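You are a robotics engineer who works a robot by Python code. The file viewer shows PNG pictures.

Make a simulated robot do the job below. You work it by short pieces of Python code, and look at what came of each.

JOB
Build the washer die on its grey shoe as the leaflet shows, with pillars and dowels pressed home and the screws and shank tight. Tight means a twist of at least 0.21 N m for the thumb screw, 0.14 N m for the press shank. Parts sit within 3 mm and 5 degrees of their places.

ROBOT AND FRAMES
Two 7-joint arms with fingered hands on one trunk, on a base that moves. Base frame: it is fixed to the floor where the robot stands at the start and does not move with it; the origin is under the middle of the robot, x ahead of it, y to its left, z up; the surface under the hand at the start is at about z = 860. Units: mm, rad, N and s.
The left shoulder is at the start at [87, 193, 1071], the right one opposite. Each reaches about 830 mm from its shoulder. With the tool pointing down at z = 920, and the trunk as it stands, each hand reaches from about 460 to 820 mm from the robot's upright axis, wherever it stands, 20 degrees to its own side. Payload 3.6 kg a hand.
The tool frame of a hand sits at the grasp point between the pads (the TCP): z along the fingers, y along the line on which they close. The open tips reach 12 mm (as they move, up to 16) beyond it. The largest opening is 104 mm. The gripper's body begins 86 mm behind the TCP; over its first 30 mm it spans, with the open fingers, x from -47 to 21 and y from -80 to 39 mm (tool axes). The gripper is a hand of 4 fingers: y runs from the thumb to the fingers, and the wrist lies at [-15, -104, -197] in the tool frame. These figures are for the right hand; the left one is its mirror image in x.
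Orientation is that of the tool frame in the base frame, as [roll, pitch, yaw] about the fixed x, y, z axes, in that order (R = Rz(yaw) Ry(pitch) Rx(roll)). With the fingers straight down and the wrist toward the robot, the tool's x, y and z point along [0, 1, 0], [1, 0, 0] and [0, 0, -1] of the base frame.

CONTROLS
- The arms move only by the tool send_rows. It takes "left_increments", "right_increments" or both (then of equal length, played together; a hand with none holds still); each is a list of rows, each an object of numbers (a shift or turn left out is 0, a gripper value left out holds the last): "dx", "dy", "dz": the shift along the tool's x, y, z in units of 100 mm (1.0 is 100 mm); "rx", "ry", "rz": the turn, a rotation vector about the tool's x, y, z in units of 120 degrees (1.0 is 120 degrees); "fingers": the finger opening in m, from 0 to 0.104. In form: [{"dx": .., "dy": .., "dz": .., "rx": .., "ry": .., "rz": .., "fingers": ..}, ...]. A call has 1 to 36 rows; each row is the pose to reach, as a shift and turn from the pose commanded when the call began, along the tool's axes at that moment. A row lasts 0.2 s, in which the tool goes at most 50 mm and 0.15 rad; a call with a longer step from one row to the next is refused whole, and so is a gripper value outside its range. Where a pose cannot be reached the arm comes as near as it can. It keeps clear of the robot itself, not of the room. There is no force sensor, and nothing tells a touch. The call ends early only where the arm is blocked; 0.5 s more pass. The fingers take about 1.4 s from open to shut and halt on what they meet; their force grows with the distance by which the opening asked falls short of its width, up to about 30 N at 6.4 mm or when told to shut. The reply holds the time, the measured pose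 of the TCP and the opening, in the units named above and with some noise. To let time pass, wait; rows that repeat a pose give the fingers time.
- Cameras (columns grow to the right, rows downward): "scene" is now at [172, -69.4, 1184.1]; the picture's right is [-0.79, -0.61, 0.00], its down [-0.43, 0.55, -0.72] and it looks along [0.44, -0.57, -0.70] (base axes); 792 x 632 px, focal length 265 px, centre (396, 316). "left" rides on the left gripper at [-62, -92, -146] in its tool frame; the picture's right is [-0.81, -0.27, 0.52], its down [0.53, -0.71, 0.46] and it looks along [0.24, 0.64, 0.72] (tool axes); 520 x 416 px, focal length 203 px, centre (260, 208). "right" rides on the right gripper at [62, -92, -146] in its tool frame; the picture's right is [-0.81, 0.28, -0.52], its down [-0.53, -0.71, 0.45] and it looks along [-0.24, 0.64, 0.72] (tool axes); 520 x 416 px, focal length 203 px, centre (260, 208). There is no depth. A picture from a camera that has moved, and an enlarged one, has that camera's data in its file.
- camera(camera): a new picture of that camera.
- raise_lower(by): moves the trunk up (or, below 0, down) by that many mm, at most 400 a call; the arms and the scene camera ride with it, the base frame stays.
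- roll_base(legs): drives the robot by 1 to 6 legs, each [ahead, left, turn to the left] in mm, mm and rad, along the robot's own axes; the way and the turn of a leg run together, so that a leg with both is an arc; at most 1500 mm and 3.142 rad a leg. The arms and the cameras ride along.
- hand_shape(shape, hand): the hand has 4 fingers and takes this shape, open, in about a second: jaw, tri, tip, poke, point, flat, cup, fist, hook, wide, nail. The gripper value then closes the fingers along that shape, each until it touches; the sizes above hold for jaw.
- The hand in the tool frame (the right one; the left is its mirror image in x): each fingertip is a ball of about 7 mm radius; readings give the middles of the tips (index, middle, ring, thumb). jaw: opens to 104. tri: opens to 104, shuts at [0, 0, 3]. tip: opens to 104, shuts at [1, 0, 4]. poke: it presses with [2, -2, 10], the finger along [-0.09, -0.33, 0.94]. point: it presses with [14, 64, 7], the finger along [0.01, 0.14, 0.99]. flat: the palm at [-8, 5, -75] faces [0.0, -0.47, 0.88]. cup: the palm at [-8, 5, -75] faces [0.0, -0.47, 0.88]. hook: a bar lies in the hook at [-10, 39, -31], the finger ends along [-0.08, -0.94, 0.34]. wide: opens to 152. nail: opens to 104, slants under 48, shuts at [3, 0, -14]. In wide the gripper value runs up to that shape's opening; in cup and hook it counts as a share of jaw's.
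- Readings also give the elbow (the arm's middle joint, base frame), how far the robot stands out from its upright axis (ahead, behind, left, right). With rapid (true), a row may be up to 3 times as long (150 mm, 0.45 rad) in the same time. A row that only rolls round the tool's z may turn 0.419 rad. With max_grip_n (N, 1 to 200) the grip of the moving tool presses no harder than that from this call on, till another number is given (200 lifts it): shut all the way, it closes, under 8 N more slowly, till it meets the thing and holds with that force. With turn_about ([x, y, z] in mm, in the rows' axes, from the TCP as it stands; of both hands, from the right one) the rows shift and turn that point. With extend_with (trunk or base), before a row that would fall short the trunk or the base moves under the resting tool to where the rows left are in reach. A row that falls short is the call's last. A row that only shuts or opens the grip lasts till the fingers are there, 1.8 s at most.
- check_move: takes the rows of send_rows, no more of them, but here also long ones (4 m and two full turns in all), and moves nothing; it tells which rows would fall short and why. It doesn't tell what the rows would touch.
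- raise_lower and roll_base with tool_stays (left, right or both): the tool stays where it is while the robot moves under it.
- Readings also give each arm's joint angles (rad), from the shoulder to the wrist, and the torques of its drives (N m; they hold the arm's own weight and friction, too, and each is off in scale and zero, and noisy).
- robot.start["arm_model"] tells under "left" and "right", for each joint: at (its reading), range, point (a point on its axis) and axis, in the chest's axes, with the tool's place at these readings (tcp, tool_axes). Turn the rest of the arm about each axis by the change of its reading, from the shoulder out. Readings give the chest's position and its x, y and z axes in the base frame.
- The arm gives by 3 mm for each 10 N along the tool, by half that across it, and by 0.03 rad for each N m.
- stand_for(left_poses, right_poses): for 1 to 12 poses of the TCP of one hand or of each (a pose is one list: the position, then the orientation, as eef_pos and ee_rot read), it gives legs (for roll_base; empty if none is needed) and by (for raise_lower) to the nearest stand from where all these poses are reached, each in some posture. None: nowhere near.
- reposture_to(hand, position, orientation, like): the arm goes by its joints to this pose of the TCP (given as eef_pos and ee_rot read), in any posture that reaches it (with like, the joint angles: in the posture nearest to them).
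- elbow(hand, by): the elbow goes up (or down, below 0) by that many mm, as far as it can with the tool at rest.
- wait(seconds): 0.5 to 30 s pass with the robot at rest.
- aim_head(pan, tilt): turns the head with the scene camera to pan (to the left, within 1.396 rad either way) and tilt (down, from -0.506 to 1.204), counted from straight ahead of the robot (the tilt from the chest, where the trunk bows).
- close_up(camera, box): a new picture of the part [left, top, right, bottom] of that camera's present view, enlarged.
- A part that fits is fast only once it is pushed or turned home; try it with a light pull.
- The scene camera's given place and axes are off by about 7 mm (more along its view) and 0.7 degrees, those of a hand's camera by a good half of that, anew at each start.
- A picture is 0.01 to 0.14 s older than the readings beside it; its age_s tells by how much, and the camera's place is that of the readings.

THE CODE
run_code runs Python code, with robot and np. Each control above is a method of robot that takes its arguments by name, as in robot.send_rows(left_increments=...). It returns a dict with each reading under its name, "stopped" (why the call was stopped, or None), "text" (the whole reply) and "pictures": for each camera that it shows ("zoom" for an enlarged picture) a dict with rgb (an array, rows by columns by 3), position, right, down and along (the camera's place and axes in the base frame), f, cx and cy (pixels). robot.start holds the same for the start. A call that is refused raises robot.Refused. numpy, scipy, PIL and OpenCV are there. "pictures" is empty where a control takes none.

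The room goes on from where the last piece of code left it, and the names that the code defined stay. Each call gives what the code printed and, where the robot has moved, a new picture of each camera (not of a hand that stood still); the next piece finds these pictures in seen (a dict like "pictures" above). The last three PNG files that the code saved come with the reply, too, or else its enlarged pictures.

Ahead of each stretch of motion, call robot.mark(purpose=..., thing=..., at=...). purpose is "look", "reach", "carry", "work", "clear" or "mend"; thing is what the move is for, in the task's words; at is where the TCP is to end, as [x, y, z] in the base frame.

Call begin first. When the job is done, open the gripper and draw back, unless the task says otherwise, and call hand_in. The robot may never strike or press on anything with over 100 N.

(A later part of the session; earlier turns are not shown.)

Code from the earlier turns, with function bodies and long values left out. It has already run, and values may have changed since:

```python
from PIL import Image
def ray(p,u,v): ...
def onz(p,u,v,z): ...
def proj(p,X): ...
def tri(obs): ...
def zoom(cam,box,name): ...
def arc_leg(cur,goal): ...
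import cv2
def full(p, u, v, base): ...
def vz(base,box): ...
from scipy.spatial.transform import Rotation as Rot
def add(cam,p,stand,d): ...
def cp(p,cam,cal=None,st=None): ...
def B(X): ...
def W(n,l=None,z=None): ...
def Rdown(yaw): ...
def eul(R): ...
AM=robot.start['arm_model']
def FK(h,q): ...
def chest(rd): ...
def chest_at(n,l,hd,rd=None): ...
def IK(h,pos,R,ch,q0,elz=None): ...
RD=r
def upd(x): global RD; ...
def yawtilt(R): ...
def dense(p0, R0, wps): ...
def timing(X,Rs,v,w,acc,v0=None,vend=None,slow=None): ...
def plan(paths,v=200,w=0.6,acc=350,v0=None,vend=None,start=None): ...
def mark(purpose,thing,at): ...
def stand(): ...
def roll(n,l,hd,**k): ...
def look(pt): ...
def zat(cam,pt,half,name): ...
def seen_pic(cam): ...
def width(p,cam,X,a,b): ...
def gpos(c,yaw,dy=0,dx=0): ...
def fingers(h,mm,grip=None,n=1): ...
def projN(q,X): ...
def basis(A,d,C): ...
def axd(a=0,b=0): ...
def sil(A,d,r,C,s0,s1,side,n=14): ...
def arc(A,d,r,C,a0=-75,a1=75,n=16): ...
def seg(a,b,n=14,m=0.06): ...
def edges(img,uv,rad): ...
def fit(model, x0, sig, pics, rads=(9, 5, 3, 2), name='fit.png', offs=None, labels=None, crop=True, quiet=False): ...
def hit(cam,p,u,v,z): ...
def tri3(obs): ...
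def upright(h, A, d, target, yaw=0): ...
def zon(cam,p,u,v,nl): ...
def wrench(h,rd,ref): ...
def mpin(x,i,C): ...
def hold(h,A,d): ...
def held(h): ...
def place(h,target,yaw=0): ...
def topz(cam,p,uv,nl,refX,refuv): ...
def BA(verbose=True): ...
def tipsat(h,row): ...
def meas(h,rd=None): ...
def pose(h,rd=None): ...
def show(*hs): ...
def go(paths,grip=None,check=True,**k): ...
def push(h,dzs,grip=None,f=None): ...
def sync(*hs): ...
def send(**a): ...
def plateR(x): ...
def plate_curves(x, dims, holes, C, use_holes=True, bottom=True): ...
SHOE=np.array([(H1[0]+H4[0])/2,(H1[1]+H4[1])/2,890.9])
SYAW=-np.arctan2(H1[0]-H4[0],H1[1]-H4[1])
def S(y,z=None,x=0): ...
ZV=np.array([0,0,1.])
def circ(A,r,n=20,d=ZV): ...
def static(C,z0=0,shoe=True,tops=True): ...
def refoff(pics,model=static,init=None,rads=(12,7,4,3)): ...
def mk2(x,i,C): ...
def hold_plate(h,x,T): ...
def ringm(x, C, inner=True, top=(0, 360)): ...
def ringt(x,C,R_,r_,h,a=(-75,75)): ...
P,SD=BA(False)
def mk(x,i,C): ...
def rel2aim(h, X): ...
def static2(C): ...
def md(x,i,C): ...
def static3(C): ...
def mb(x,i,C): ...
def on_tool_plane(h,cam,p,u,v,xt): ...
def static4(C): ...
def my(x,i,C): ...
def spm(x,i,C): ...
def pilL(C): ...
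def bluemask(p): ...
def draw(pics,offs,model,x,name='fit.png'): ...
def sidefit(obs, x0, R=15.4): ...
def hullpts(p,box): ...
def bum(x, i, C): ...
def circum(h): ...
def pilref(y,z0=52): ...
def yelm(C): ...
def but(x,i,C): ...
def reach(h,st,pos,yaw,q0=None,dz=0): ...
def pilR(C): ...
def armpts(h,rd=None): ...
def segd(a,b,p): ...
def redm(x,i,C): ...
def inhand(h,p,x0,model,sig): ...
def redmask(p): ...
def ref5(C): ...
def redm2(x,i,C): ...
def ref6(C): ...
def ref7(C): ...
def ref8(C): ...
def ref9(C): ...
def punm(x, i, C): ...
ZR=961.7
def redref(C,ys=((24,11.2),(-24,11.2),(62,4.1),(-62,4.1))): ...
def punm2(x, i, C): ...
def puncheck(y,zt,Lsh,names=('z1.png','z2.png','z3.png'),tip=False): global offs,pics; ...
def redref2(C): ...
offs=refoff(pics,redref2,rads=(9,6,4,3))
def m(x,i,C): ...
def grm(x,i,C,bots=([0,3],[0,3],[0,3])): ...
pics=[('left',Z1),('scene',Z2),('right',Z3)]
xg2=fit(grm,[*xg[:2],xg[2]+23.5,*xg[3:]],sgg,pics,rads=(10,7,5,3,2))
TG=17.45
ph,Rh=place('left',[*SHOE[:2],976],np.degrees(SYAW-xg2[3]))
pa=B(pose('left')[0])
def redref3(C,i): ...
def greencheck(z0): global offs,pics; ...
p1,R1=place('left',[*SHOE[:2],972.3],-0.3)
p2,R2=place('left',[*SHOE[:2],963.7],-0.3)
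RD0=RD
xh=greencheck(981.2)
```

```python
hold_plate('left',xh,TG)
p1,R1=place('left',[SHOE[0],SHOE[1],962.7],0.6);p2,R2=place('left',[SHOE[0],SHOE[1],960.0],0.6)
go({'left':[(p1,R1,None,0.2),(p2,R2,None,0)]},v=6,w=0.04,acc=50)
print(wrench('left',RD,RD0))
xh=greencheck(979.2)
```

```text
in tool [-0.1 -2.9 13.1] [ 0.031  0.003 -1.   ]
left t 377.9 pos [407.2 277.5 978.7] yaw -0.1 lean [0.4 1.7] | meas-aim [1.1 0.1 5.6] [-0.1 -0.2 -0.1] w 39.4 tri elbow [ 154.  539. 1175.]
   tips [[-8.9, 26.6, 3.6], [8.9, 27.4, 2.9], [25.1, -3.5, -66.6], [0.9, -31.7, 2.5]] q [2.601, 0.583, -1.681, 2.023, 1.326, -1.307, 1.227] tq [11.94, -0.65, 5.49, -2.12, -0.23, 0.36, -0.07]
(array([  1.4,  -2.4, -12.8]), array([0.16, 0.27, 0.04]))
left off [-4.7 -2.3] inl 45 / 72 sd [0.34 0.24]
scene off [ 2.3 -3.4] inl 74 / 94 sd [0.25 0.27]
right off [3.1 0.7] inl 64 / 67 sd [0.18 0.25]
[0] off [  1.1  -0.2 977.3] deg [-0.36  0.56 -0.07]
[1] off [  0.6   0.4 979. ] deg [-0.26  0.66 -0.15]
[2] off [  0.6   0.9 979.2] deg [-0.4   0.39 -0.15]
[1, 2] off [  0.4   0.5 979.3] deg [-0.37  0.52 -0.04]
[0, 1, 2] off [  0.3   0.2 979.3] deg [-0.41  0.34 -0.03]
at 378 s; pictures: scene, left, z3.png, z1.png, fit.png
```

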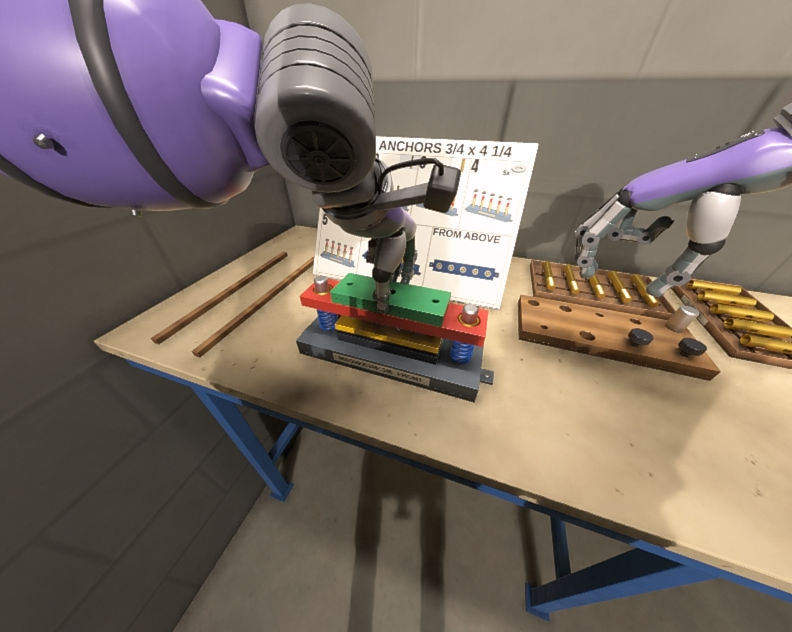

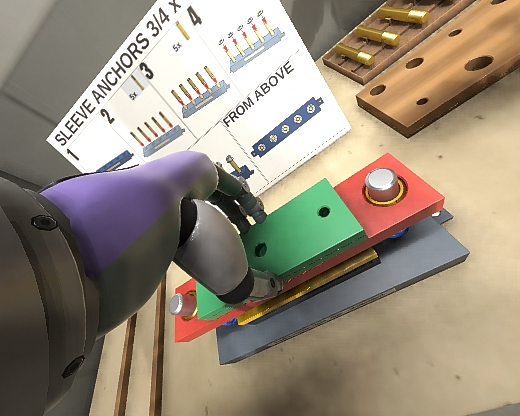

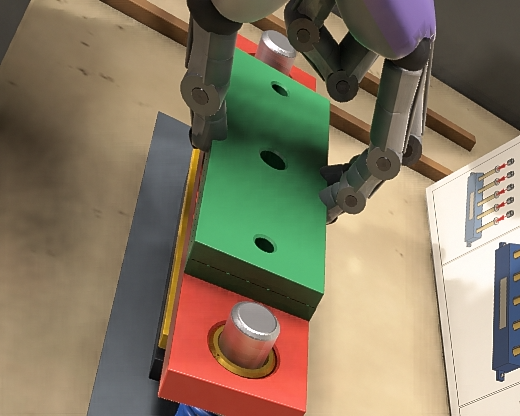

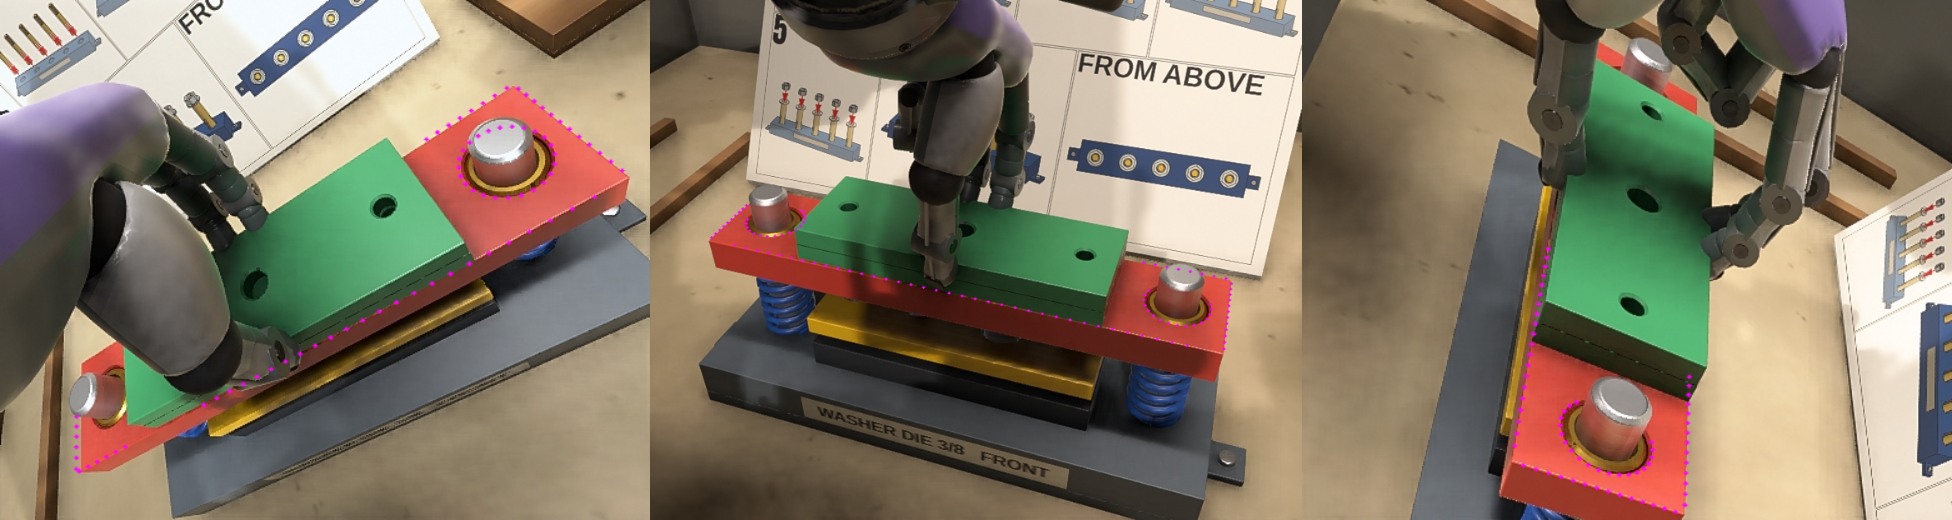

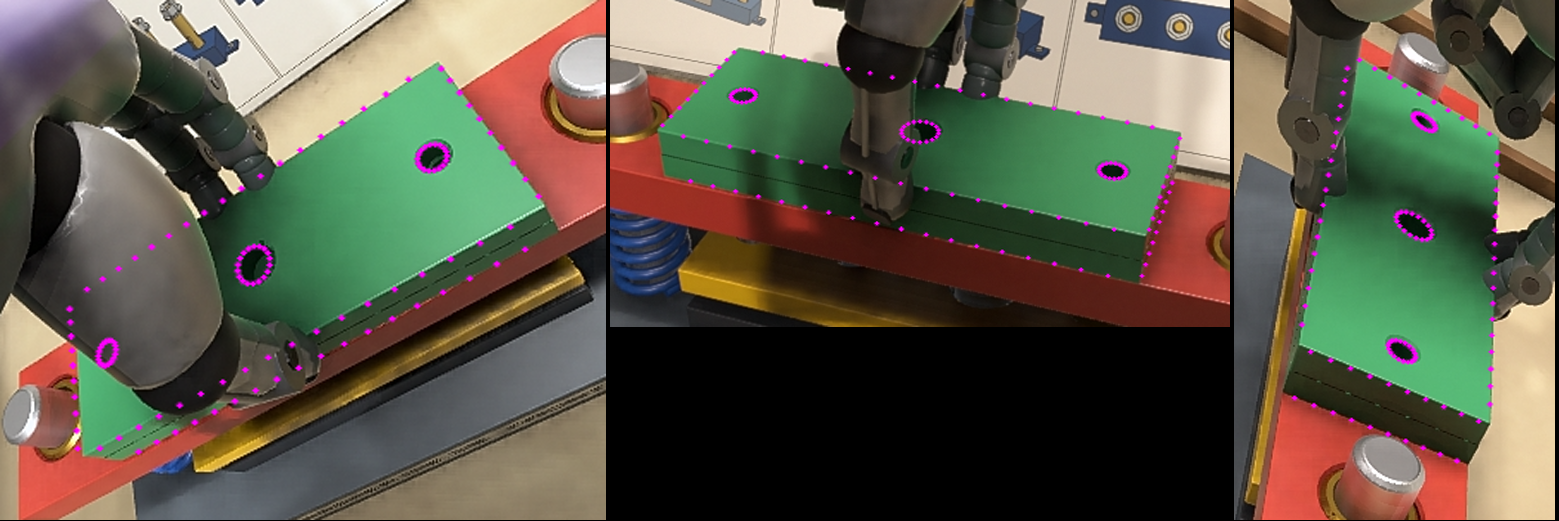

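```python
pa=B(pose('left')[0])
mark('clear','green plate on the red plate',[425,545,1035])
fingers('left',72)
go({'left':[([pa[0],pa[1],1030],0,72,22),([425,545,1035],-62,48,0)]},v=220,w=0.7)
scr1=B(P['scr1']);scr2=B(P['scr2']);shk=B(P['shank']);print(scr1,scr2,shk)
Zg=zat('scene',S(-8,965),118,'z3.png');Zgl=zat('left',S(0,970),75,'z2.png');Zgr=zat('right',S(-25,970),80,'z1.png')
mark('reach','thumb screw',[*scr1[:2],905])
go({'right':[([scr1[0]+1,scr1[1]+2,1000],20,48,50),([scr1[0]+1,scr1[1]+1,936],20,48,0)]},v=220,w=0.7)
Z1=zat('right',scr1-[0,0,10],70,'z1.png');Z2=zat('scene',(scr1+scr2)/2-[0,0,10],45,'z2.png')
```

```text
left t 380.2 pos [407.6 277.4 973.1] yaw -0.2 lean [-0.   1.7] | meas-aim [ 1.5 -0.  -0. ] [-0.1  0.2 -0.2] w 72.2 tri elbow [ 158.  537. 1173.]
   tips [[-8.8, 42.9, 3.9], [8.3, 43.6, 3.9], [24.9, -7.4, -54.9], [-0.2, -43.9, 3.1]] q [2.59, 0.583, -1.686, 2.023, 1.318, -1.304, 1.229] tq [12.78, -0.24, 6.25, -2.26, -0.7, 0.2, -0.09]
left t 383.0 pos [ 425.3  543.6 1036.1] yaw -62.1 lean [-0.1  0.1] | meas-aim [ 0.3 -1.4  1.1] [ 0.1  0.1 -0.1] w 47.9 tri elbow [ 127.  580. 1129.]
   tips [[-8.9, 30.8, 3.4], [7.6, 30.9, 4.1], [25.1, -7.1, -55.2], [0.2, -31.3, 2.9]] q [2.431, 0.768, -1.422, 0.901, 2.117, -1.669, -1.072] tq [15.3, -1.11, 4.77, 0.49, 0.47, 0.28, -0.03]
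[527.412 -89.221 906.858] [ 527.251 -155.055  906.334] [ 596.906 -168.854  922.204]
right t 385.5 pos [527.4 -88.  936.2] yaw 20.1 lean [-0.1  0.3] | meas-aim [-1.   0.3  0.2] [0.3 0.1 0.1] w 47.9 tri elbow [ 211. -316. 1074.]
   tips [[8.2, 31.2, 4.3], [-7.3, 31.4, 3.0], [-24.5, -7.5, -55.4], [-0.2, -32.1, 2.9]] q [2.208, 1.407, -1.395, 1.899, 1.379, -1.176, 0.45] tq [10.28, 0.2, 7.23, -0.9, -0.16, 0.52, -0.02]
at 385 s; pictures: scene, right, left, z3.png, z1.png, z2.png
```

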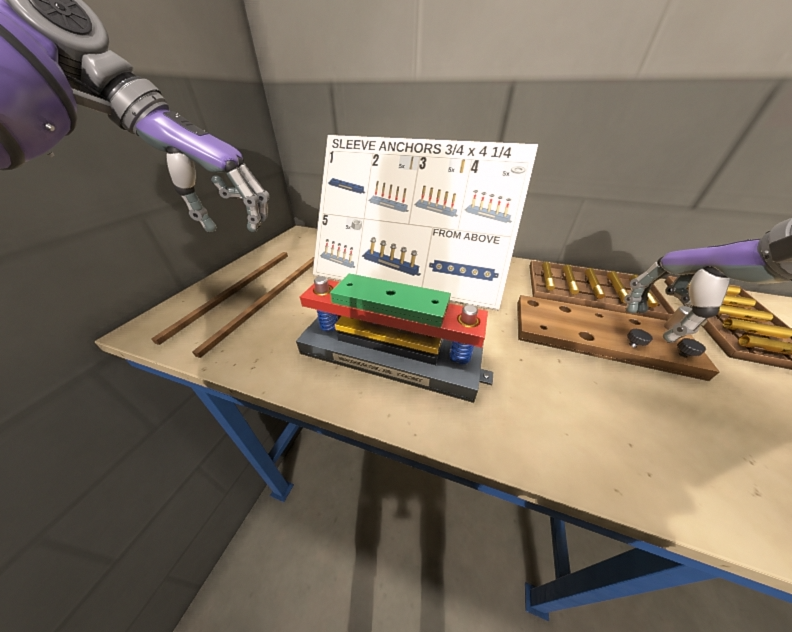

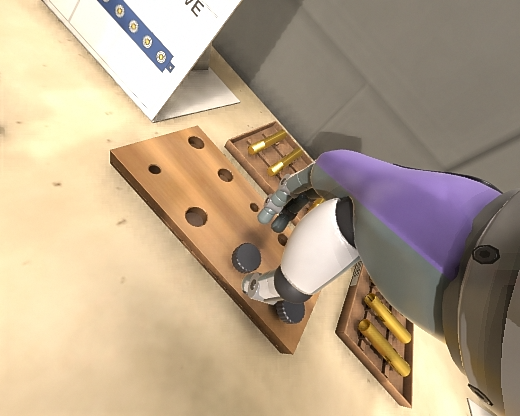

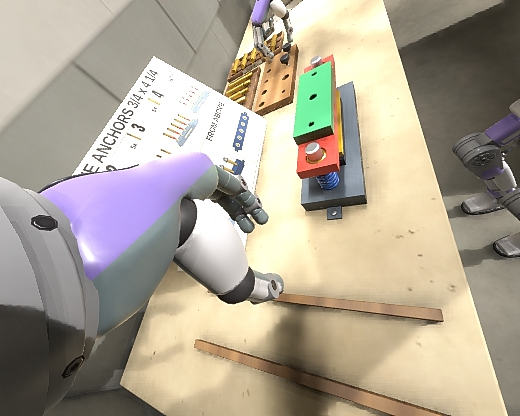

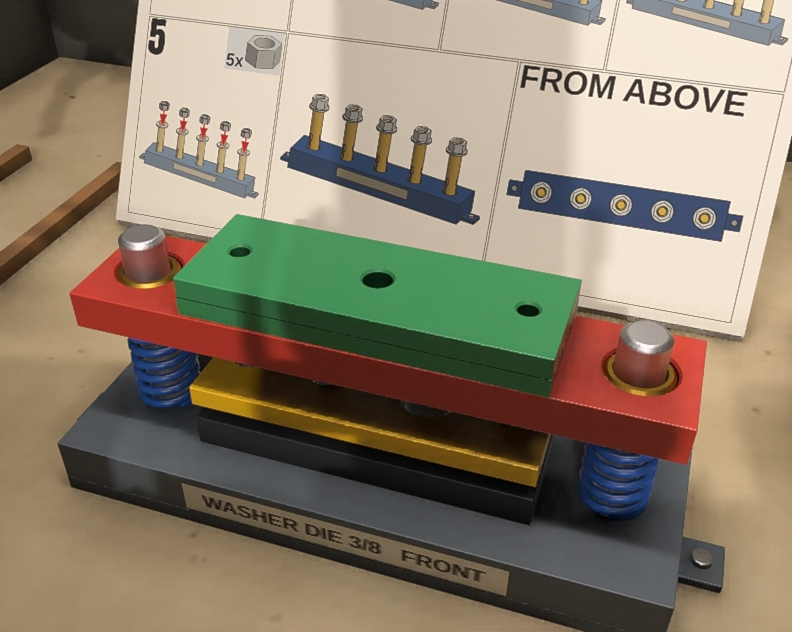

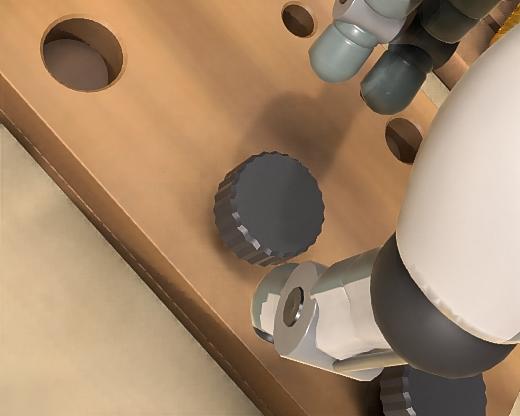

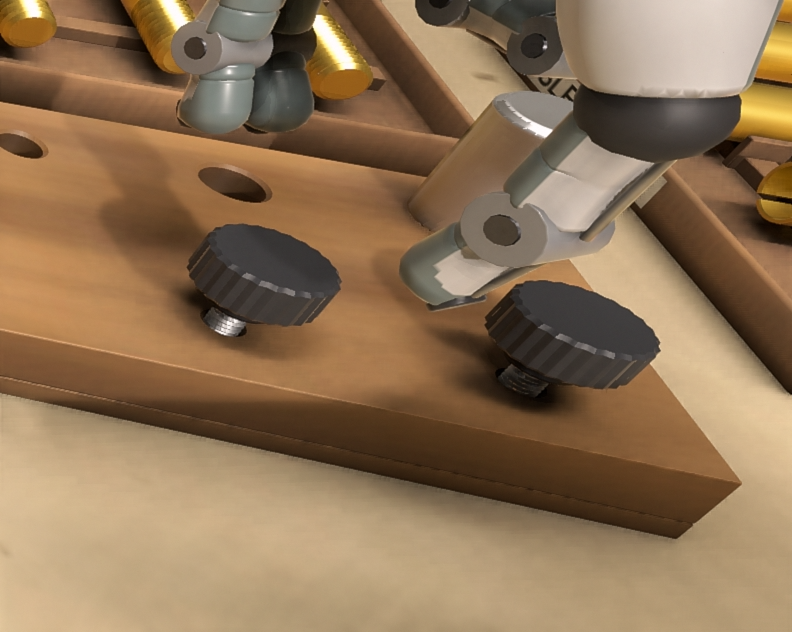

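```python
pg=[('scene',Zg),('left',Zgl),('right',Zgr)]
def both(x,i,C):
    hw=27.9;L=131.1;Rr=plateR([0,0,0,x[2],0,0]);f=lambda a,b,z=0: np.array([x[0],x[1],x[3]])+Rr@np.array([a,b,z])
    if i==0: o=[seg(f(-hw,-L),f(-hw,-85),10),seg(f(-hw,85),f(-hw,L),10),seg(f(-hw,-L),f(hw,-L),12),seg(f(-hw,L),f(10,L),10),seg(f(hw,-L),f(hw,-85),8),seg(f(-hw,-L,-17.5),f(-hw,L,-17.5),30)]
    elif i==1: o=[seg(f(-hw,85),f(-hw,L),10),seg(f(-hw,L),f(hw,L),12),seg(f(hw,L),f(hw,85),10),seg(f(-hw,L,-17.5),f(hw,L,-17.5),12)]
    else: o=[seg(f(-hw,-L),f(-hw,-85),12),seg(f(-hw,-L),f(hw,-L),14),seg(f(hw,-L),f(hw,-85),12)]
    return o+grm([x[0]+x[4],x[1]+x[5],x[3]+17.6,x[2]+x[6],0,0,156.2,56,17.45,6.0,4.1],i,C,([3],[1],[3]))
for sel in ([0],[1],[2]):
    x=fit(lambda x,i,C: both(x,sel[i],C),[*SHOE[:2],SYAW,ZR,0,0,0],[3,3,.02,3,2,2,.02],[pg[i] for i in sel],rads=(8,5,3,2),quiet=True,name='z%d.png'%(sel[0]+1))
    print(sel,np.round(x[:2]-SHOE[:2],1),round(np.degrees(x[2]),2),round(x[3],1),'green vs red',np.round(x[4:6],2),round(np.degrees(x[6]),2))
t=tri3([('right',Z1,279,203),('scene',Z2,272,259)])
def knm(x,i,C):
    A=np.array(x[:3]);d=axd(x[3],x[4]);return [arc(A-d*.5,d,x[5],C,95,265,20),arc(A-d*x[6],d,x[5],C,-80,80,18)]
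xk=fit(knm,[*t,0,0,16,10],[2,2,2,.02,.02,1.5,2],[('right',Z1),('scene',Z2)],rads=(9,6,4,3,2),name=None)
```

```text
[0] [ 0.4 -0.4] -0.04 962.7 green vs red [1.18 0.37] -0.71
[1] [-2.3  0.1] -0.01 960.3 green vs red [4.39 0.07] -0.73
[2] [-0.7 -0.8] -0.33 963.0 green vs red [2.39 0.58] -0.33
tri [528.  -90.4 906. ] [[0.0, -1.1], [1.0, 0.8]]
fit [527.453 -90.339 906.248  -0.05    0.031  14.12    9.726] sd [0.172 0.135 0.406 0.027 0.021 0.139 0.758] med px 0.24
at 385 s; pictures: z1.png, z2.png, z3.png
```

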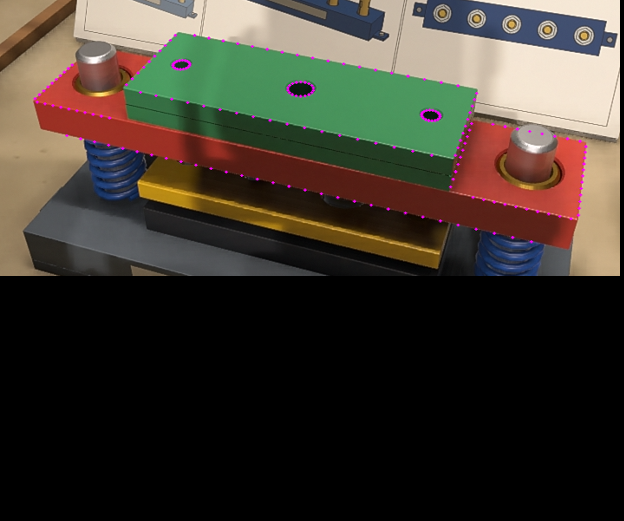

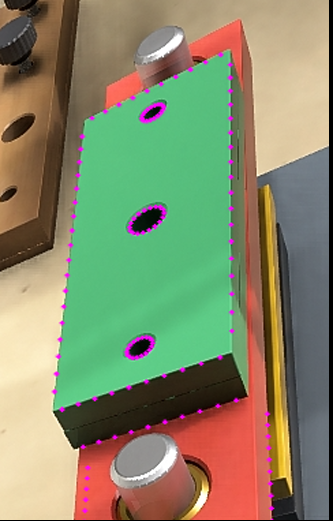

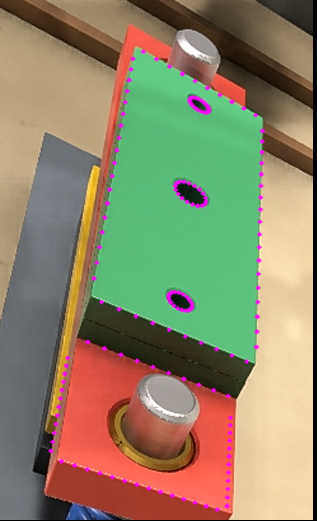

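```python
Za=zat('left',S(78,965),30,'z1.png')
def crop(p,box,k,name): Image.fromarray(cv2.resize(p['rgb'][box[1]:box[3],box[0]:box[2]],None,fx=k,fy=k,interpolation=cv2.INTER_CUBIC)).save(name)
crop(Zgr,(150,200,350,400),4,'z2.png')
Zb=zat('scene',S(-62,968),30,'z3.png')
```

```text
at 385 s; pictures: z1.png, z2.png, z3.png
```

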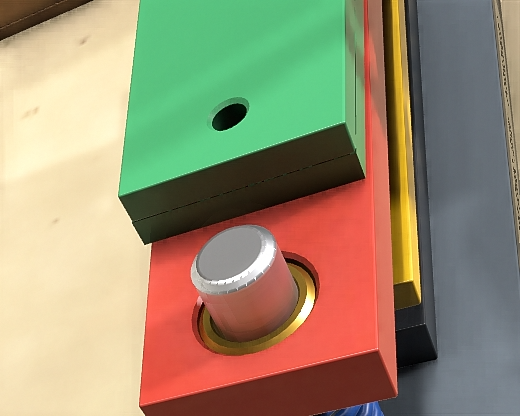

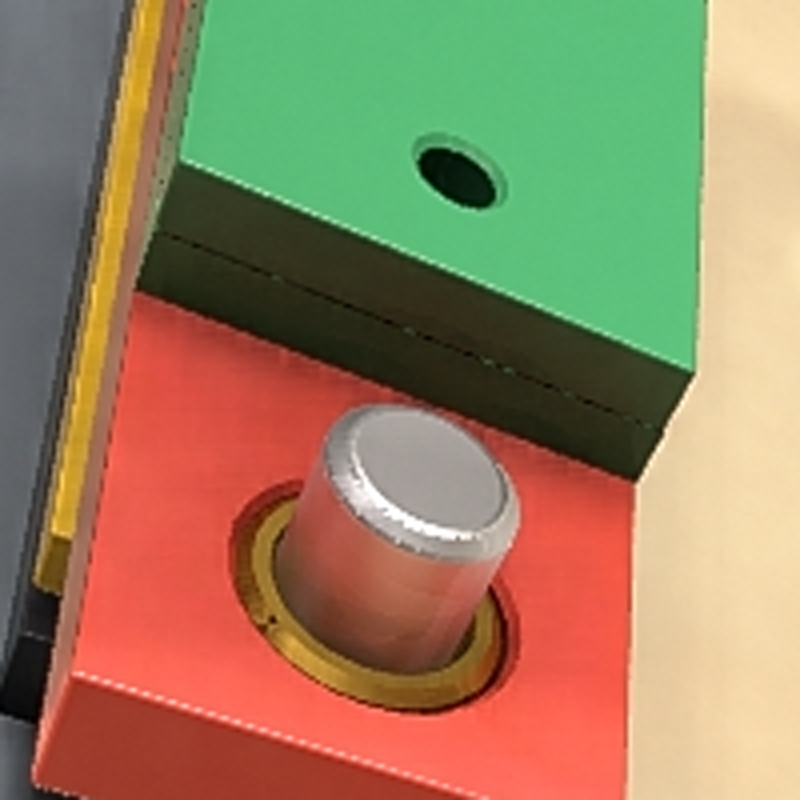

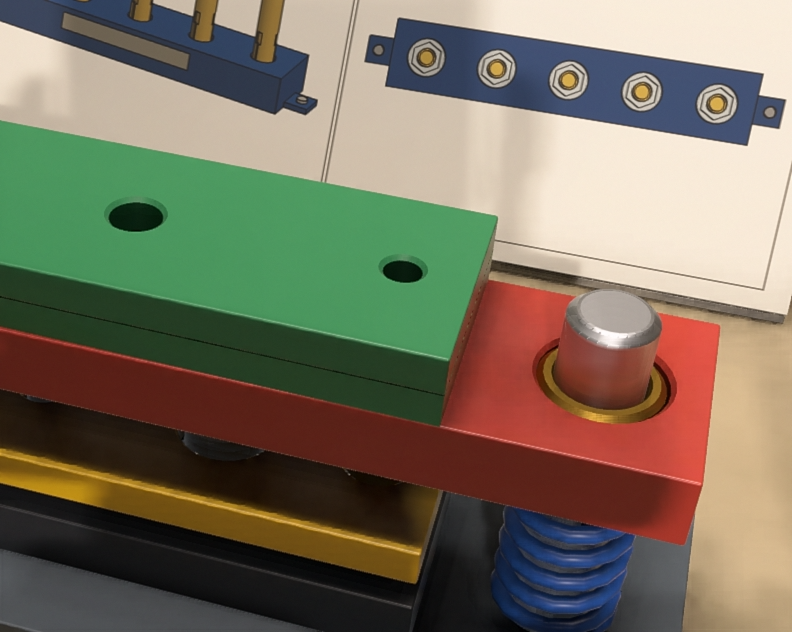

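```python
h_=hit('right',Z1,279,203,906.3);c=rel2aim('right',h_);print(h_,c)
c=(h_+c)/2
g=gpos([c[0],c[1]+0.3,905.0],20,dy=-1.0,dx=0)
mark('reach','thumb screw',g)
go({'right':[(g,20,44,0)]},v=80)
fingers('right',0,grip=9);print(circum('right'))
Z1=zat('right',scr1-[0,0,5],55,'z1.png');Z2=zat('scene',scr1-[0,0,5],30,'z2.png')
```

```text
[527.631 -90.567 906.3  ] [528.656 -90.996 906.116]
right t 386.5 pos [528.7 -89.1 905. ] yaw 20.1 lean [-0.1  0.3] | meas-aim [-0.3  1.   0. ] [0.3 0.1 0.1] w 44.9 tri elbow [ 208. -317. 1068.]
   tips [[8.1, 28.7, 4.0], [-9.5, 28.3, 2.7], [-24.5, -7.5, -55.4], [0.2, -29.6, 2.3]] q [2.142, 1.419, -1.421, 1.908, 1.337, -1.094, 0.463] tq [9.75, 0.9, 7.01, -0.93, -0.28, 0.63, -0.03]
right t 388.0 pos [528.8 -89.5 905.2] yaw 20.1 lean [-0.2  0.2] | meas-aim [-0.3  0.7  0.2] [0.2 0.2 0.1] w 19.1 tri elbow [ 208. -317. 1068.]
   tips [[8.6, 17.3, 5.3], [-9.0, 16.9, 4.1], [-24.5, -7.5, -55.4], [0.7, -19.3, 2.8]] q [2.142, 1.421, -1.421, 1.908, 1.337, -1.094, 0.463] tq [9.61, 0.36, 7.01, -0.46, -0.21, 0.56, 0.03]
(array([ 0.189, -0.037]), np.float64(19.26955328262683))
at 388 s; pictures: scene, right, z1.png, z2.png
```

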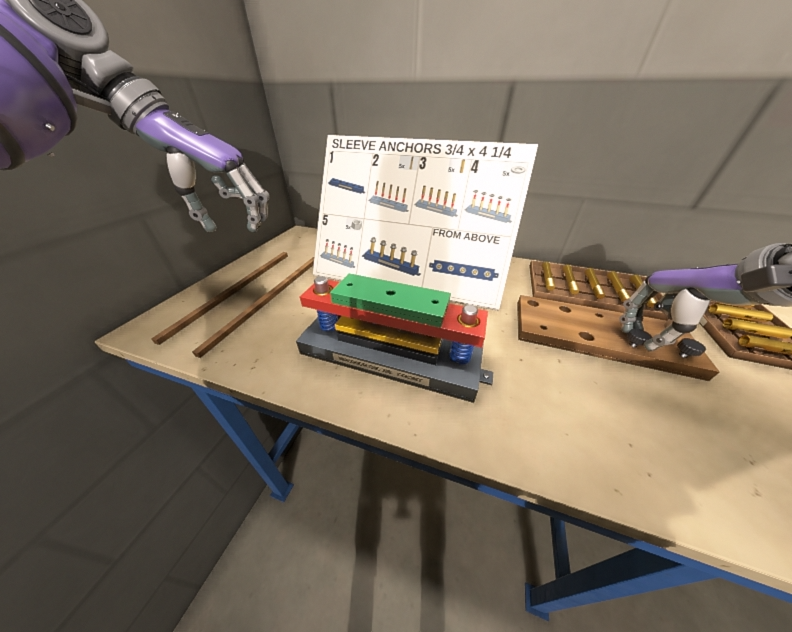

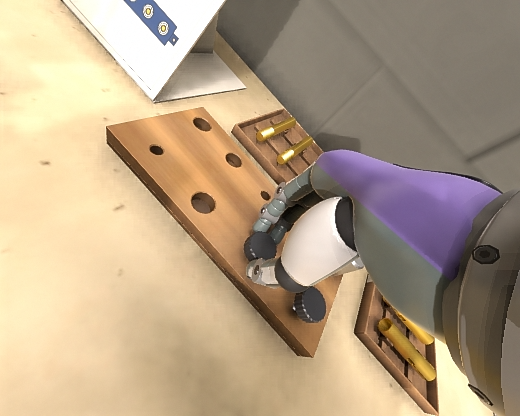

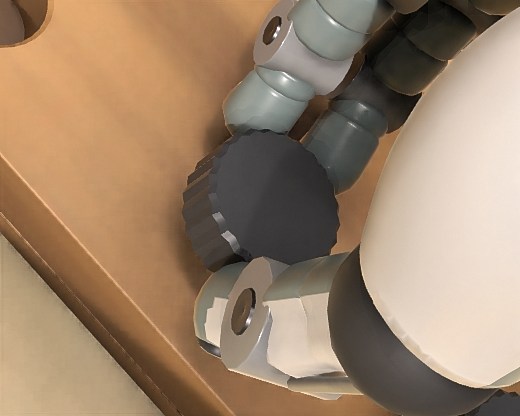

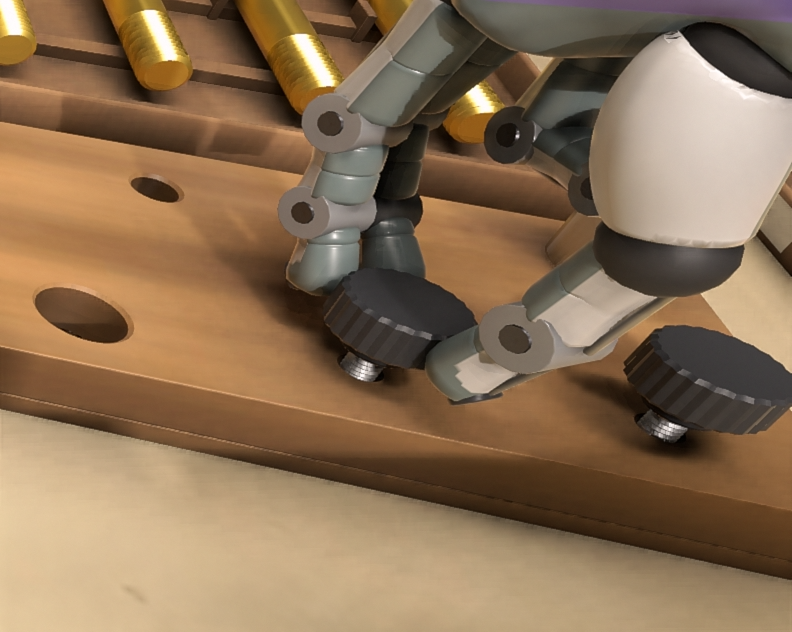

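```python
st=stand();st=tuple(float(a) for a in st)
def sweep(h,pos,yaws,q0):
    q=np.array(q0);ch=chest(RD)
    for y in yaws:
        q,e,pts=IK(h,W(pos),Rdown(y),ch,q,elz=1110)
        rg=np.array(AM[h]['range']);m=np.minimum(q-rg[:,0],rg[:,1]-q)
        print(y,'err %.1f'%e,np.round(q,2),'margin %.2f j%d'%(m.min(),m.argmin()+1),'elb',np.round(B(pts[3])),'wrist',np.round(B(pts[5])),'wr-sh %.0f'%np.linalg.norm(pts[5]-pts[1]))
q0=[2.42,0.55,-1.48,2.03,1.26,-1.4,1.18]
for y in (-62,0,62):
    print('right at',y);sweep('right',S(y,997),[30,0,-20],q0);sweep('right',S(y,997),range(60,271,30),q0)
print('left at 62');ql=[2.6,0.58,-1.68,2.02,1.33,-1.3,1.22]
sweep('left',S(62,997),[0,20,40,60],ql);sweep('left',S(62,997),range(-30,-241,-30),ql)
```

```text
right at -62
30 err 0.0 [ 2.3   0.62 -1.27  2.09  1.24 -1.61  1.18] margin 0.39 j6 elb [ 355. -124. 1110.] wrist [ 320.  151. 1194.] wr-sh 352
0 err 0.0 [ 2.29  0.44 -1.27  2.03  1.17 -1.99  1.68] margin 0.02 j6 elb [ 365.  -69. 1111.] wrist [ 299.  201. 1194.] wr-sh 368
-20 err 0.2 [ 2.5   0.36 -1.5   1.91  1.36 -1.99  2.06] margin 0.02 j6 elb [ 353.  -46. 1165.] wrist [ 300.  237. 1194.] wr-sh 394
60 err 0.0 [ 2.32  0.73 -1.31  2.01  1.49 -1.29  0.56] margin 0.50 j4 elb [ 344. -158. 1110.] wrist [ 364.  118. 1194.] wr-sh 371
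90 err 0.0 [ 2.32  0.72 -1.35  1.82  1.87 -1.21 -0.17] margin 0.65 j1 elb [ 345. -156. 1110.] wrist [ 418.  111. 1194.] wr-sh 415
120 err 0.0 [ 2.31  0.61 -1.36  1.57  2.16 -1.41 -0.81] margin 0.60 j6 elb [ 356. -120. 1110.] wrist [ 468.  133. 1194.] wr-sh 467
150 err 0.0 [ 2.3   0.43 -1.35  1.3   2.26 -1.74 -1.3 ] margin 0.27 j6 elb [ 365.  -65. 1110.] wrist [ 501.  176. 1194.] wr-sh 513
180 err 0.1 [ 2.4   0.25 -1.53  1.09  2.35 -1.99 -1.82] margin 0.02 j6 elb [ 359.  -11. 1136.] wrist [ 508.  231. 1194.] wr-sh 544
210 err 0.6 [ 2.73  0.01 -2.22  1.01  2.7  -1.99 -2.61] margin 0.02 j6 elb [ 315.   48. 1216.] wrist [ 486.  280. 1194.] wr-sh 554
240 err 8.8 [ 2.77  0.   -2.14  1.17  2.43 -1.99 -2.98] margin 0.02 j6 elb [ 306.   51. 1230.] wrist [ 434.  308. 1194.] wr-sh 532
270 err 47.8 [ 2.69  0.15 -1.82  1.57  2.03 -1.99 -2.98] margin 0.02 j6 elb [ 326.   13. 1214.] wrist [ 347.  300. 1187.] wr-sh 466
right at 0
30 err 0.0 [ 2.29  0.41 -1.28  1.93  1.18 -1.64  1.2 ] margin 0.37 j6 elb [ 365.  -61. 1110.] wrist [ 320.  213. 1194.] wr-sh 390
0 err 0.0 [ 2.29  0.24 -1.29  1.83  1.1  -1.99  1.67] margin 0.02 j6 elb [ 363.   -7. 1112.] wrist [ 299.  263. 1194.] wr-sh 412
-20 err 0.2 [ 2.48  0.16 -1.5   1.7   1.32 -1.99  2.04] margin 0.02 j6 elb [ 348.   15. 1163.] wrist [ 300.  299. 1194.] wr-sh 440
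60 err 0.0 [ 2.3   0.53 -1.31  1.88  1.41 -1.31  0.61] margin 0.64 j4 elb [ 361.  -97. 1110.] wrist [ 364.  180. 1194.] wr-sh 402
90 err 0.0 [ 2.3   0.53 -1.34  1.69  1.79 -1.21 -0.11] margin 0.67 j1 elb [ 361.  -98. 1110.] wrist [ 418.  173. 1194.] wr-sh 442
120 err 0.0 [ 2.3   0.42 -1.35  1.42  2.1  -1.4  -0.77] margin 0.61 j6 elb [ 365.  -62. 1110.] wrist [ 469.  195. 1194.] wr-sh 494
150 err 0.0 [ 2.29  0.22 -1.32  1.1   2.2  -1.75 -1.31] margin 0.26 j6 elb [ 363.   -2. 1110.] wrist [ 501.  238. 1194.] wr-sh 543
180 err 0.3 [ 2.45  0.01 -1.68  0.78  2.44 -1.99 -1.93] margin 0.02 j6 elb [ 339.   62. 1150.] wrist [ 508.  292. 1194.] wr-sh 578
210 err 12.6 [ 2.71 -0.19 -2.36  0.78  2.84 -1.99 -2.67] margin 0.02 j6 elb [ 294.  106. 1205.] wrist [ 474.  332. 1196.] wr-sh 577
240 err 22.1 [ 2.74 -0.17 -2.15  0.96  2.47 -1.99 -2.98] margin 0.02 j6 elb [ 291.  101. 1215.] wrist [ 422.  358. 1196.] wr-sh 559
270 err 56.6 [ 2.65 -0.01 -1.79  1.38  2.01 -1.99 -2.98] margin 0.02 j6 elb [ 317.   61. 1205.] wrist [ 341.  349. 1188.] wr-sh 500
right at 62
30 err 0.0 [ 2.29  0.22 -1.29  1.73  1.11 -1.64  1.19] margin 0.37 j6 elb [ 363.    1. 1110.] wrist [ 321.  275. 1194.] wr-sh 433
0 err 0.0 [ 2.29  0.05 -1.29  1.6   1.02 -1.97  1.63] margin 0.04 j6 elb [ 351.   53. 1110.] wrist [ 299.  325. 1194.] wr-sh 460
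-20 err 0.2 [ 2.45 -0.04 -1.48  1.44  1.24 -1.99  1.97] margin 0.02 j6 elb [ 331.   76. 1154.] wrist [ 300.  361. 1194.] wr-sh 490
60 err 0.0 [ 2.29  0.33 -1.31  1.7   1.35 -1.32  0.63] margin 0.68 j1 elb [ 366.  -35. 1110.] wrist [ 364.  242. 1194.] wr-sh 439
90 err 0.0 [ 2.29  0.34 -1.33  1.52  1.73 -1.21 -0.09] margin 0.67 j1 elb [ 366.  -37. 1110.] wrist [ 418.  235. 1194.] wr-sh 475
120 err 0.0 [ 2.29  0.22 -1.32  1.21  2.04 -1.41 -0.78] margin 0.60 j6 elb [ 363.    1. 1110.] wrist [ 469.  257. 1194.] wr-sh 527
150 err 0.0 [ 2.28 -0.03 -1.23  0.78  2.07 -1.81 -1.36] margin 0.20 j6 elb [ 343.   73. 1110.] wrist [ 501.  300. 1194.] wr-sh 578
180 err 12.2 [ 2.53 -0.28 -2.14  0.4   2.84 -1.99 -2.12] margin 0.02 j5 elb [ 297.  136. 1153.] wrist [ 496.  342. 1195.] wr-sh 600
210 err 33.2 [ 2.65 -0.32 -2.33  0.58  2.84 -1.99 -2.63] margin 0.02 j6 elb [ 280.  142. 1182.] wrist [ 456.  372. 1198.] wr-sh 592
240 err 40.8 [ 2.69 -0.32 -2.15  0.75  2.48 -1.99 -2.98] margin 0.02 j6 elb [ 272.  142. 1196.] wrist [ 406.  399. 1198.] wr-sh 580
270 err 70.5 [ 2.61 -0.16 -1.75  1.18  1.96 -1.99 -2.98] margin 0.02 j6 elb [ 302.  105. 1191.] wrist [ 331.  393. 1189.] wr-sh 531
left at 62
0 err 0.0 [ 2.32  0.75 -1.32  2.01  1.28 -1.49  0.99] margin 0.50 j4 elb [ 135.  578. 1110.] wrist [ 299.  355. 1194.] wr-sh 370
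20 err 0.0 [ 2.31  0.65 -1.3   2.01  1.17 -1.74  1.35] margin 0.27 j6 elb [ 161.  557. 1110.] wrist [ 300.  318. 1194.] wr-sh 371
40 err 0.0 [ 2.3   0.53 -1.29  1.95  1.13 -1.98  1.66] margin 0.02 j6 elb [ 187.  530. 1110.] wrist [ 314.  284. 1194.] wr-sh 386
60 err 0.2 [ 2.5   0.44 -1.55  1.83  1.33 -1.99  2.04] margin 0.02 j6 elb [ 192.  505. 1163.] wrist [ 338.  257. 1194.] wr-sh 412
-30 err 0.0 [ 2.33  0.83 -1.36  1.9   1.59 -1.23  0.32] margin 0.61 j4 elb [ 116.  591. 1110.] wrist [ 321.  405. 1194.] wr-sh 397
-60 err 0.0 [ 2.33  0.78 -1.38  1.68  1.96 -1.25 -0.4 ] margin 0.64 j1 elb [ 129.  583. 1110.] wrist [ 364.  438. 1194.] wr-sh 445
-90 err 0.0 [ 2.31  0.63 -1.38  1.4   2.19 -1.52 -0.99] margin 0.49 j6 elb [ 164.  554. 1110.] wrist [ 419.  444. 1194.] wr-sh 497
-120 err 0.0 [ 2.3   0.44 -1.35  1.11  2.23 -1.87 -1.47] margin 0.14 j6 elb [ 205.  508. 1110.] wrist [ 469.  423. 1194.] wr-sh 540
-150 err 0.4 [ 2.57  0.23 -1.98  0.9   2.58 -1.99 -2.18] margin 0.02 j6 elb [ 220.  447. 1177.] wrist [ 501.  379. 1194.] wr-sh 566
-180 err 4.5 [ 2.78 -0.03 -2.55  0.91  2.81 -1.99 -2.91] margin 0.02 j6 elb [ 219.  374. 1225.] wrist [ 502.  325. 1195.] wr-sh 565
-210 err 25.7 [ 2.73  0.14 -2.07  1.23  2.26 -1.99 -2.98] margin 0.02 j6 elb [ 210.  419. 1219.] wrist [ 458.  272. 1194.] wr-sh 524
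-240 err 68.4 [ 2.67  0.26 -1.84  1.63  1.91 -1.99 -2.98] margin 0.02 j7 elb [ 203.  452. 1207.] wrist [ 381.  225. 1180.] wr-sh 455
at 388 s; pictures: none, as the robot has not moved
```

```python
pa=B(pose('right')[0]);ZG=979.3
g=gpos(S(-62,1025)+[0.6,0,0],150,dy=-0.5,dx=0.3)
mark('carry','thumb screw into the right hole of the green plate',g)
go({'right':[([*pa[:2],935],20,None,5),([pa[0]-5,pa[1]+10,1035],35,None,60),([*g[:2],1040],150,None,14),(g,150,None,0)]},v=200,w=0.7,v0=(22,50))
Z1=zat('right',S(-62,1000),70,'z1.png');Z2=zat('scene',S(-62,1000),40,'z2.png');Z3=zat('left',S(-62,1000),40,'z3.png')
```

```text
right t 392.9 pos [ 402.2  216.  1025.3] yaw 150.0 lean [-0.1  0.1] | meas-aim [-1.3 -0.2  0.3] [ 0.1  0.1 -0. ] w 17.6 tri elbow [ 364.  -53. 1111.]
   tips [[8.6, 17.3, 5.3], [-8.9, 15.9, 4.1], [-25.0, -3.9, -65.7], [0.4, -19.0, 2.6]] q [2.283, 0.386, -1.216, 1.25, 2.217, -1.834, -1.239] tq [18.01, -0.07, 6.17, -0.65, 0.67, 0.07, -0.01]
at 393 s; pictures: scene, right, z1.png, z2.png, z3.png
```

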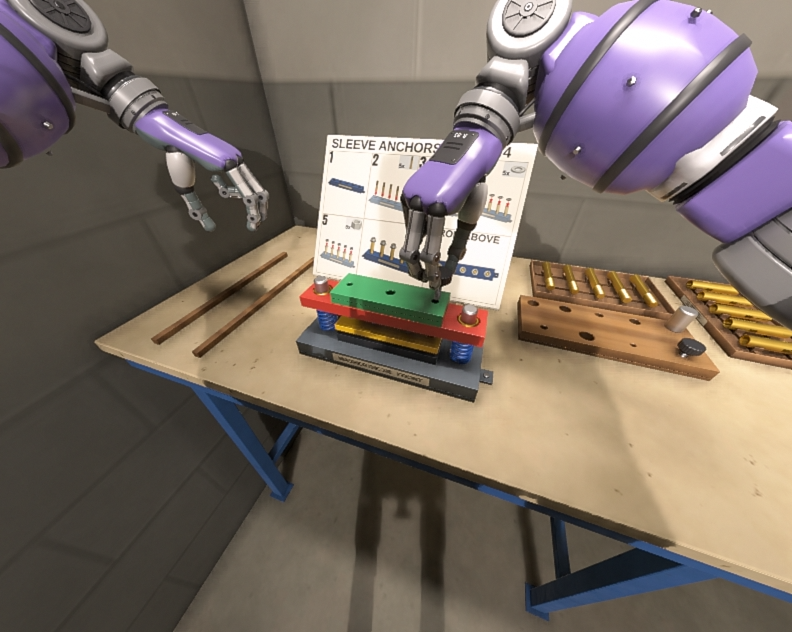

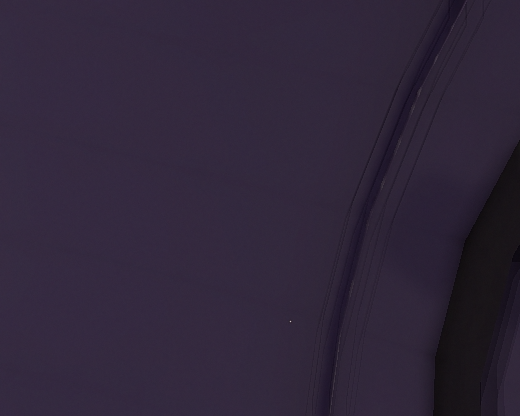

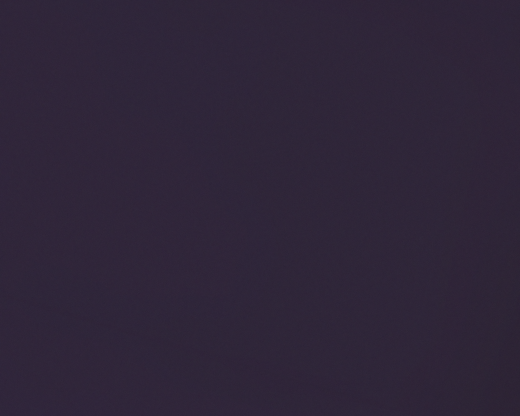

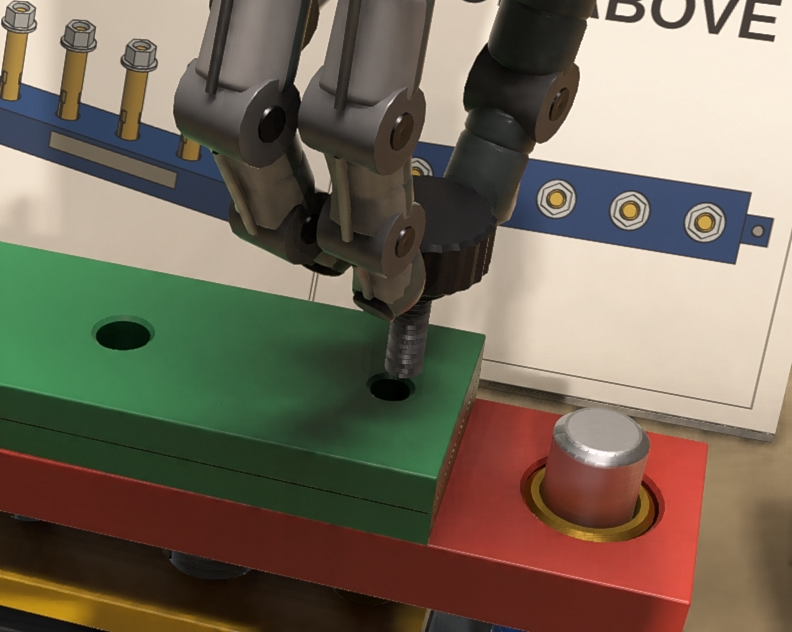

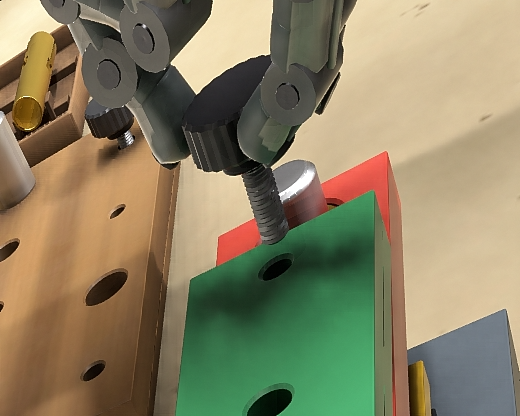

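```python
GP=np.array([SHOE[0]+0.9,SHOE[1]+0.2,ZG]);GY=SYAW-0.008
def G(y,z=ZG,x=0): return np.array([GP[0],GP[1],0])+Rot.from_euler('z',GY).as_matrix()@np.array([x,y,z])
def greenref(C,ys=((0,7.0),(62,5.1),(-62,5.1))):
    return [circ(G(y),r,24) for y,r in ys]+plate_curves([*GP,GY,0,0],(156.2,56,17.45),[],C,use_holes=False)
pics=[('scene',Z2),('left',Z3)]
offs=refoff(pics,greenref,rads=(12,9,6,4,3))
draw(pics,offs,lambda x,i,C: greenref(C),None,'z1.png')
tb=tri3([('scene',Z2,402,368),('left',Z3,275,235)]);tc=tri3([('scene',Z2,412,300),('left',Z3,257,175)])
def scm(x,i,C):
    # foot n,l,z, a,b, r, knob top above foot
    A=np.array(x[:3]);d=axd(x[3],x[4]);T=A+d*x[6]
    o=[sil(A,d,x[5],C,1.5,15,1,14),sil(A,d,x[5],C,1.5,15,-1,14),arc(A+d*0.3,d,x[5]-.4,C,-60,60,8)]
    if i==0: o+=[sil(T,d,14.1,C,-9,-1,1,6),arc(T-d*9.7,d,14.1,C,10,80,10)]
    else: o+=[sil(T,d,14.1,C,-9,-1,-1,6),arc(T-d*9.7,d,14.1,C,-80,-30,8),arc(T-d*.4,d,14.1,C,200,265,10)]
    return o
dd=(tc-tb)/(tc-tb)[2];print(dd)
xs=fit(scm,[*tb,0,0,3.9,39],[2,2,2,.05,.05,.4,3],pics,rads=(8,6,4,3,2),offs=offs)
print('foot off',xs[:3]-G(-62,0),np.degrees(xs[3:5]))
```

```text
scene off [ 2.5 -6.4] inl 59 / 82 sd [0.32 0.22]
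left off [-5.7 -9.7] inl 41 / 57 sd [0.28 0.37]
tri [401.6 213.  989. ] [[1.9, -3.6], [2.4, 1.8]]
tri [ 401.1  212.7 1006.2] [[1.4, -2.8], [1.8, 1.5]]
[-0.028 -0.014  1.   ]
fit [401.015 213.284 989.864  -0.019  -0.017   3.909  35.791] sd [0.075 0.073 0.102 0.005 0.004 0.038 0.182] med px 0.25
foot off [ -2.545  -2.601 989.864] [-1.082 -0.99 ]
at 393 s; pictures: z1.png, fit.png
```

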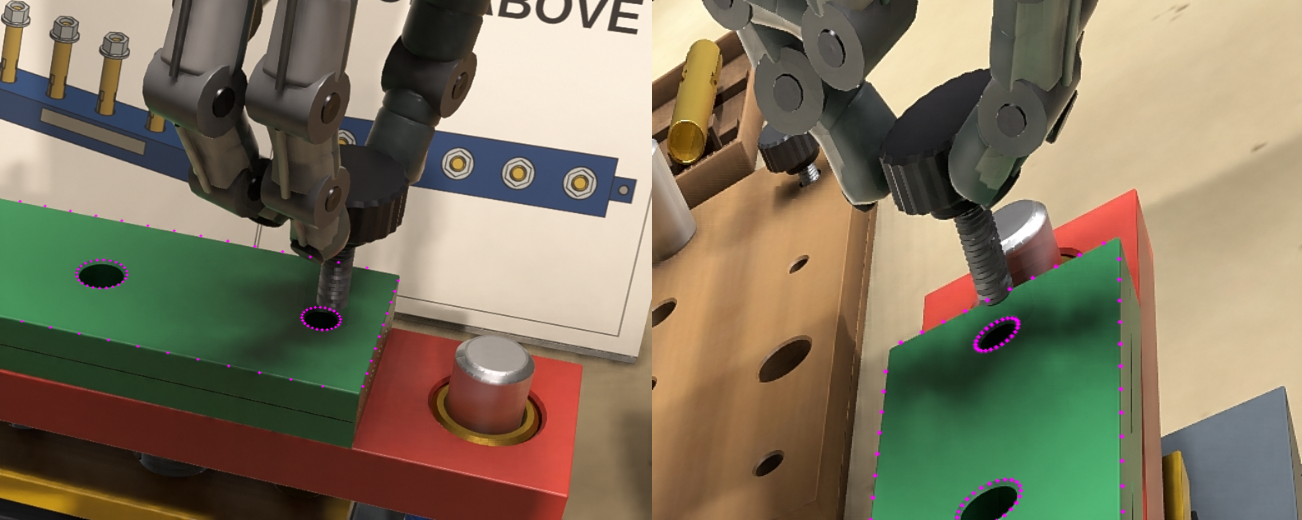

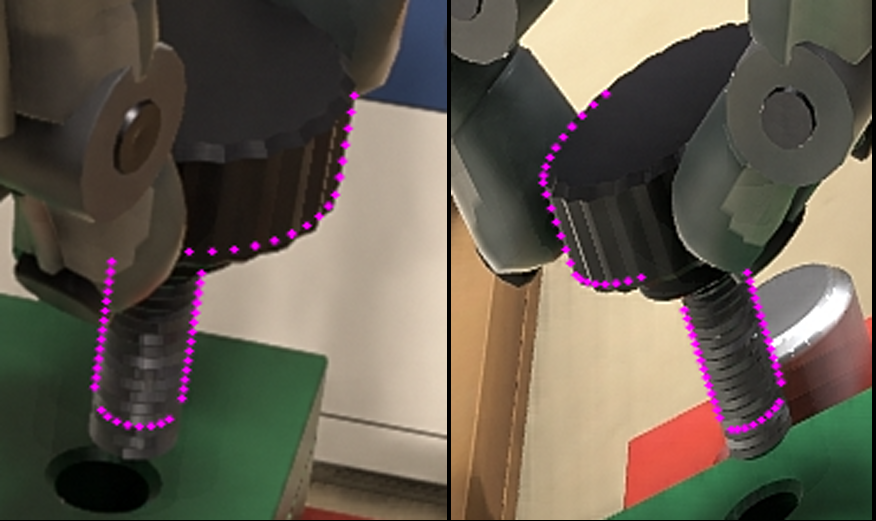

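```python
d=axd(xs[3],xs[4]);A=xs[:3]-d*4.0
hold('right',A,d)
p1,R1=place('right',G(-62,982));p2,R2=place('right',G(-62,974));p3,R3=place('right',G(-62,960.5))
RD0=RD
go({'right':[(p1,R1,None,0.5),(p2,R2,None,0.5),(p3,R3,None,0)]},v=20,w=0.1,acc=80,v0=(12,10))
print(wrench('right',RD,RD0))
Z2=zat('scene',G(-62,990),30,'z2.png');Z3=zat('left',G(-62,990),30,'z3.png')
```

```text
in tool [ 3.7  0.6 39.1] [ 0.024  0.008 -1.   ]
right t 395.5 pos [ 406.8  220.6 1000.1] yaw 149.9 lean [-1.  -0.8] | meas-aim [0.1 1.2 0.6] [ 0.2 -0.1 -0.1] w 16.7 tri elbow [ 368.  -48. 1093.]
   tips [[9.2, 15.9, 3.8], [-8.9, 13.0, 2.8], [-25.0, -3.9, -65.7], [-1.0, -16.4, 2.7]] q [2.238, 0.374, -1.227, 1.239, 2.185, -1.82, -1.262] tq [17.02, 0.66, 5.36, -0.52, 0.29, 0.04, -0.05]
(array([-0.8, -1.3, -3.1]), array([ 0.26, -0.22, -0.18]))
at 395 s; pictures: scene, right, z2.png, z3.png
```

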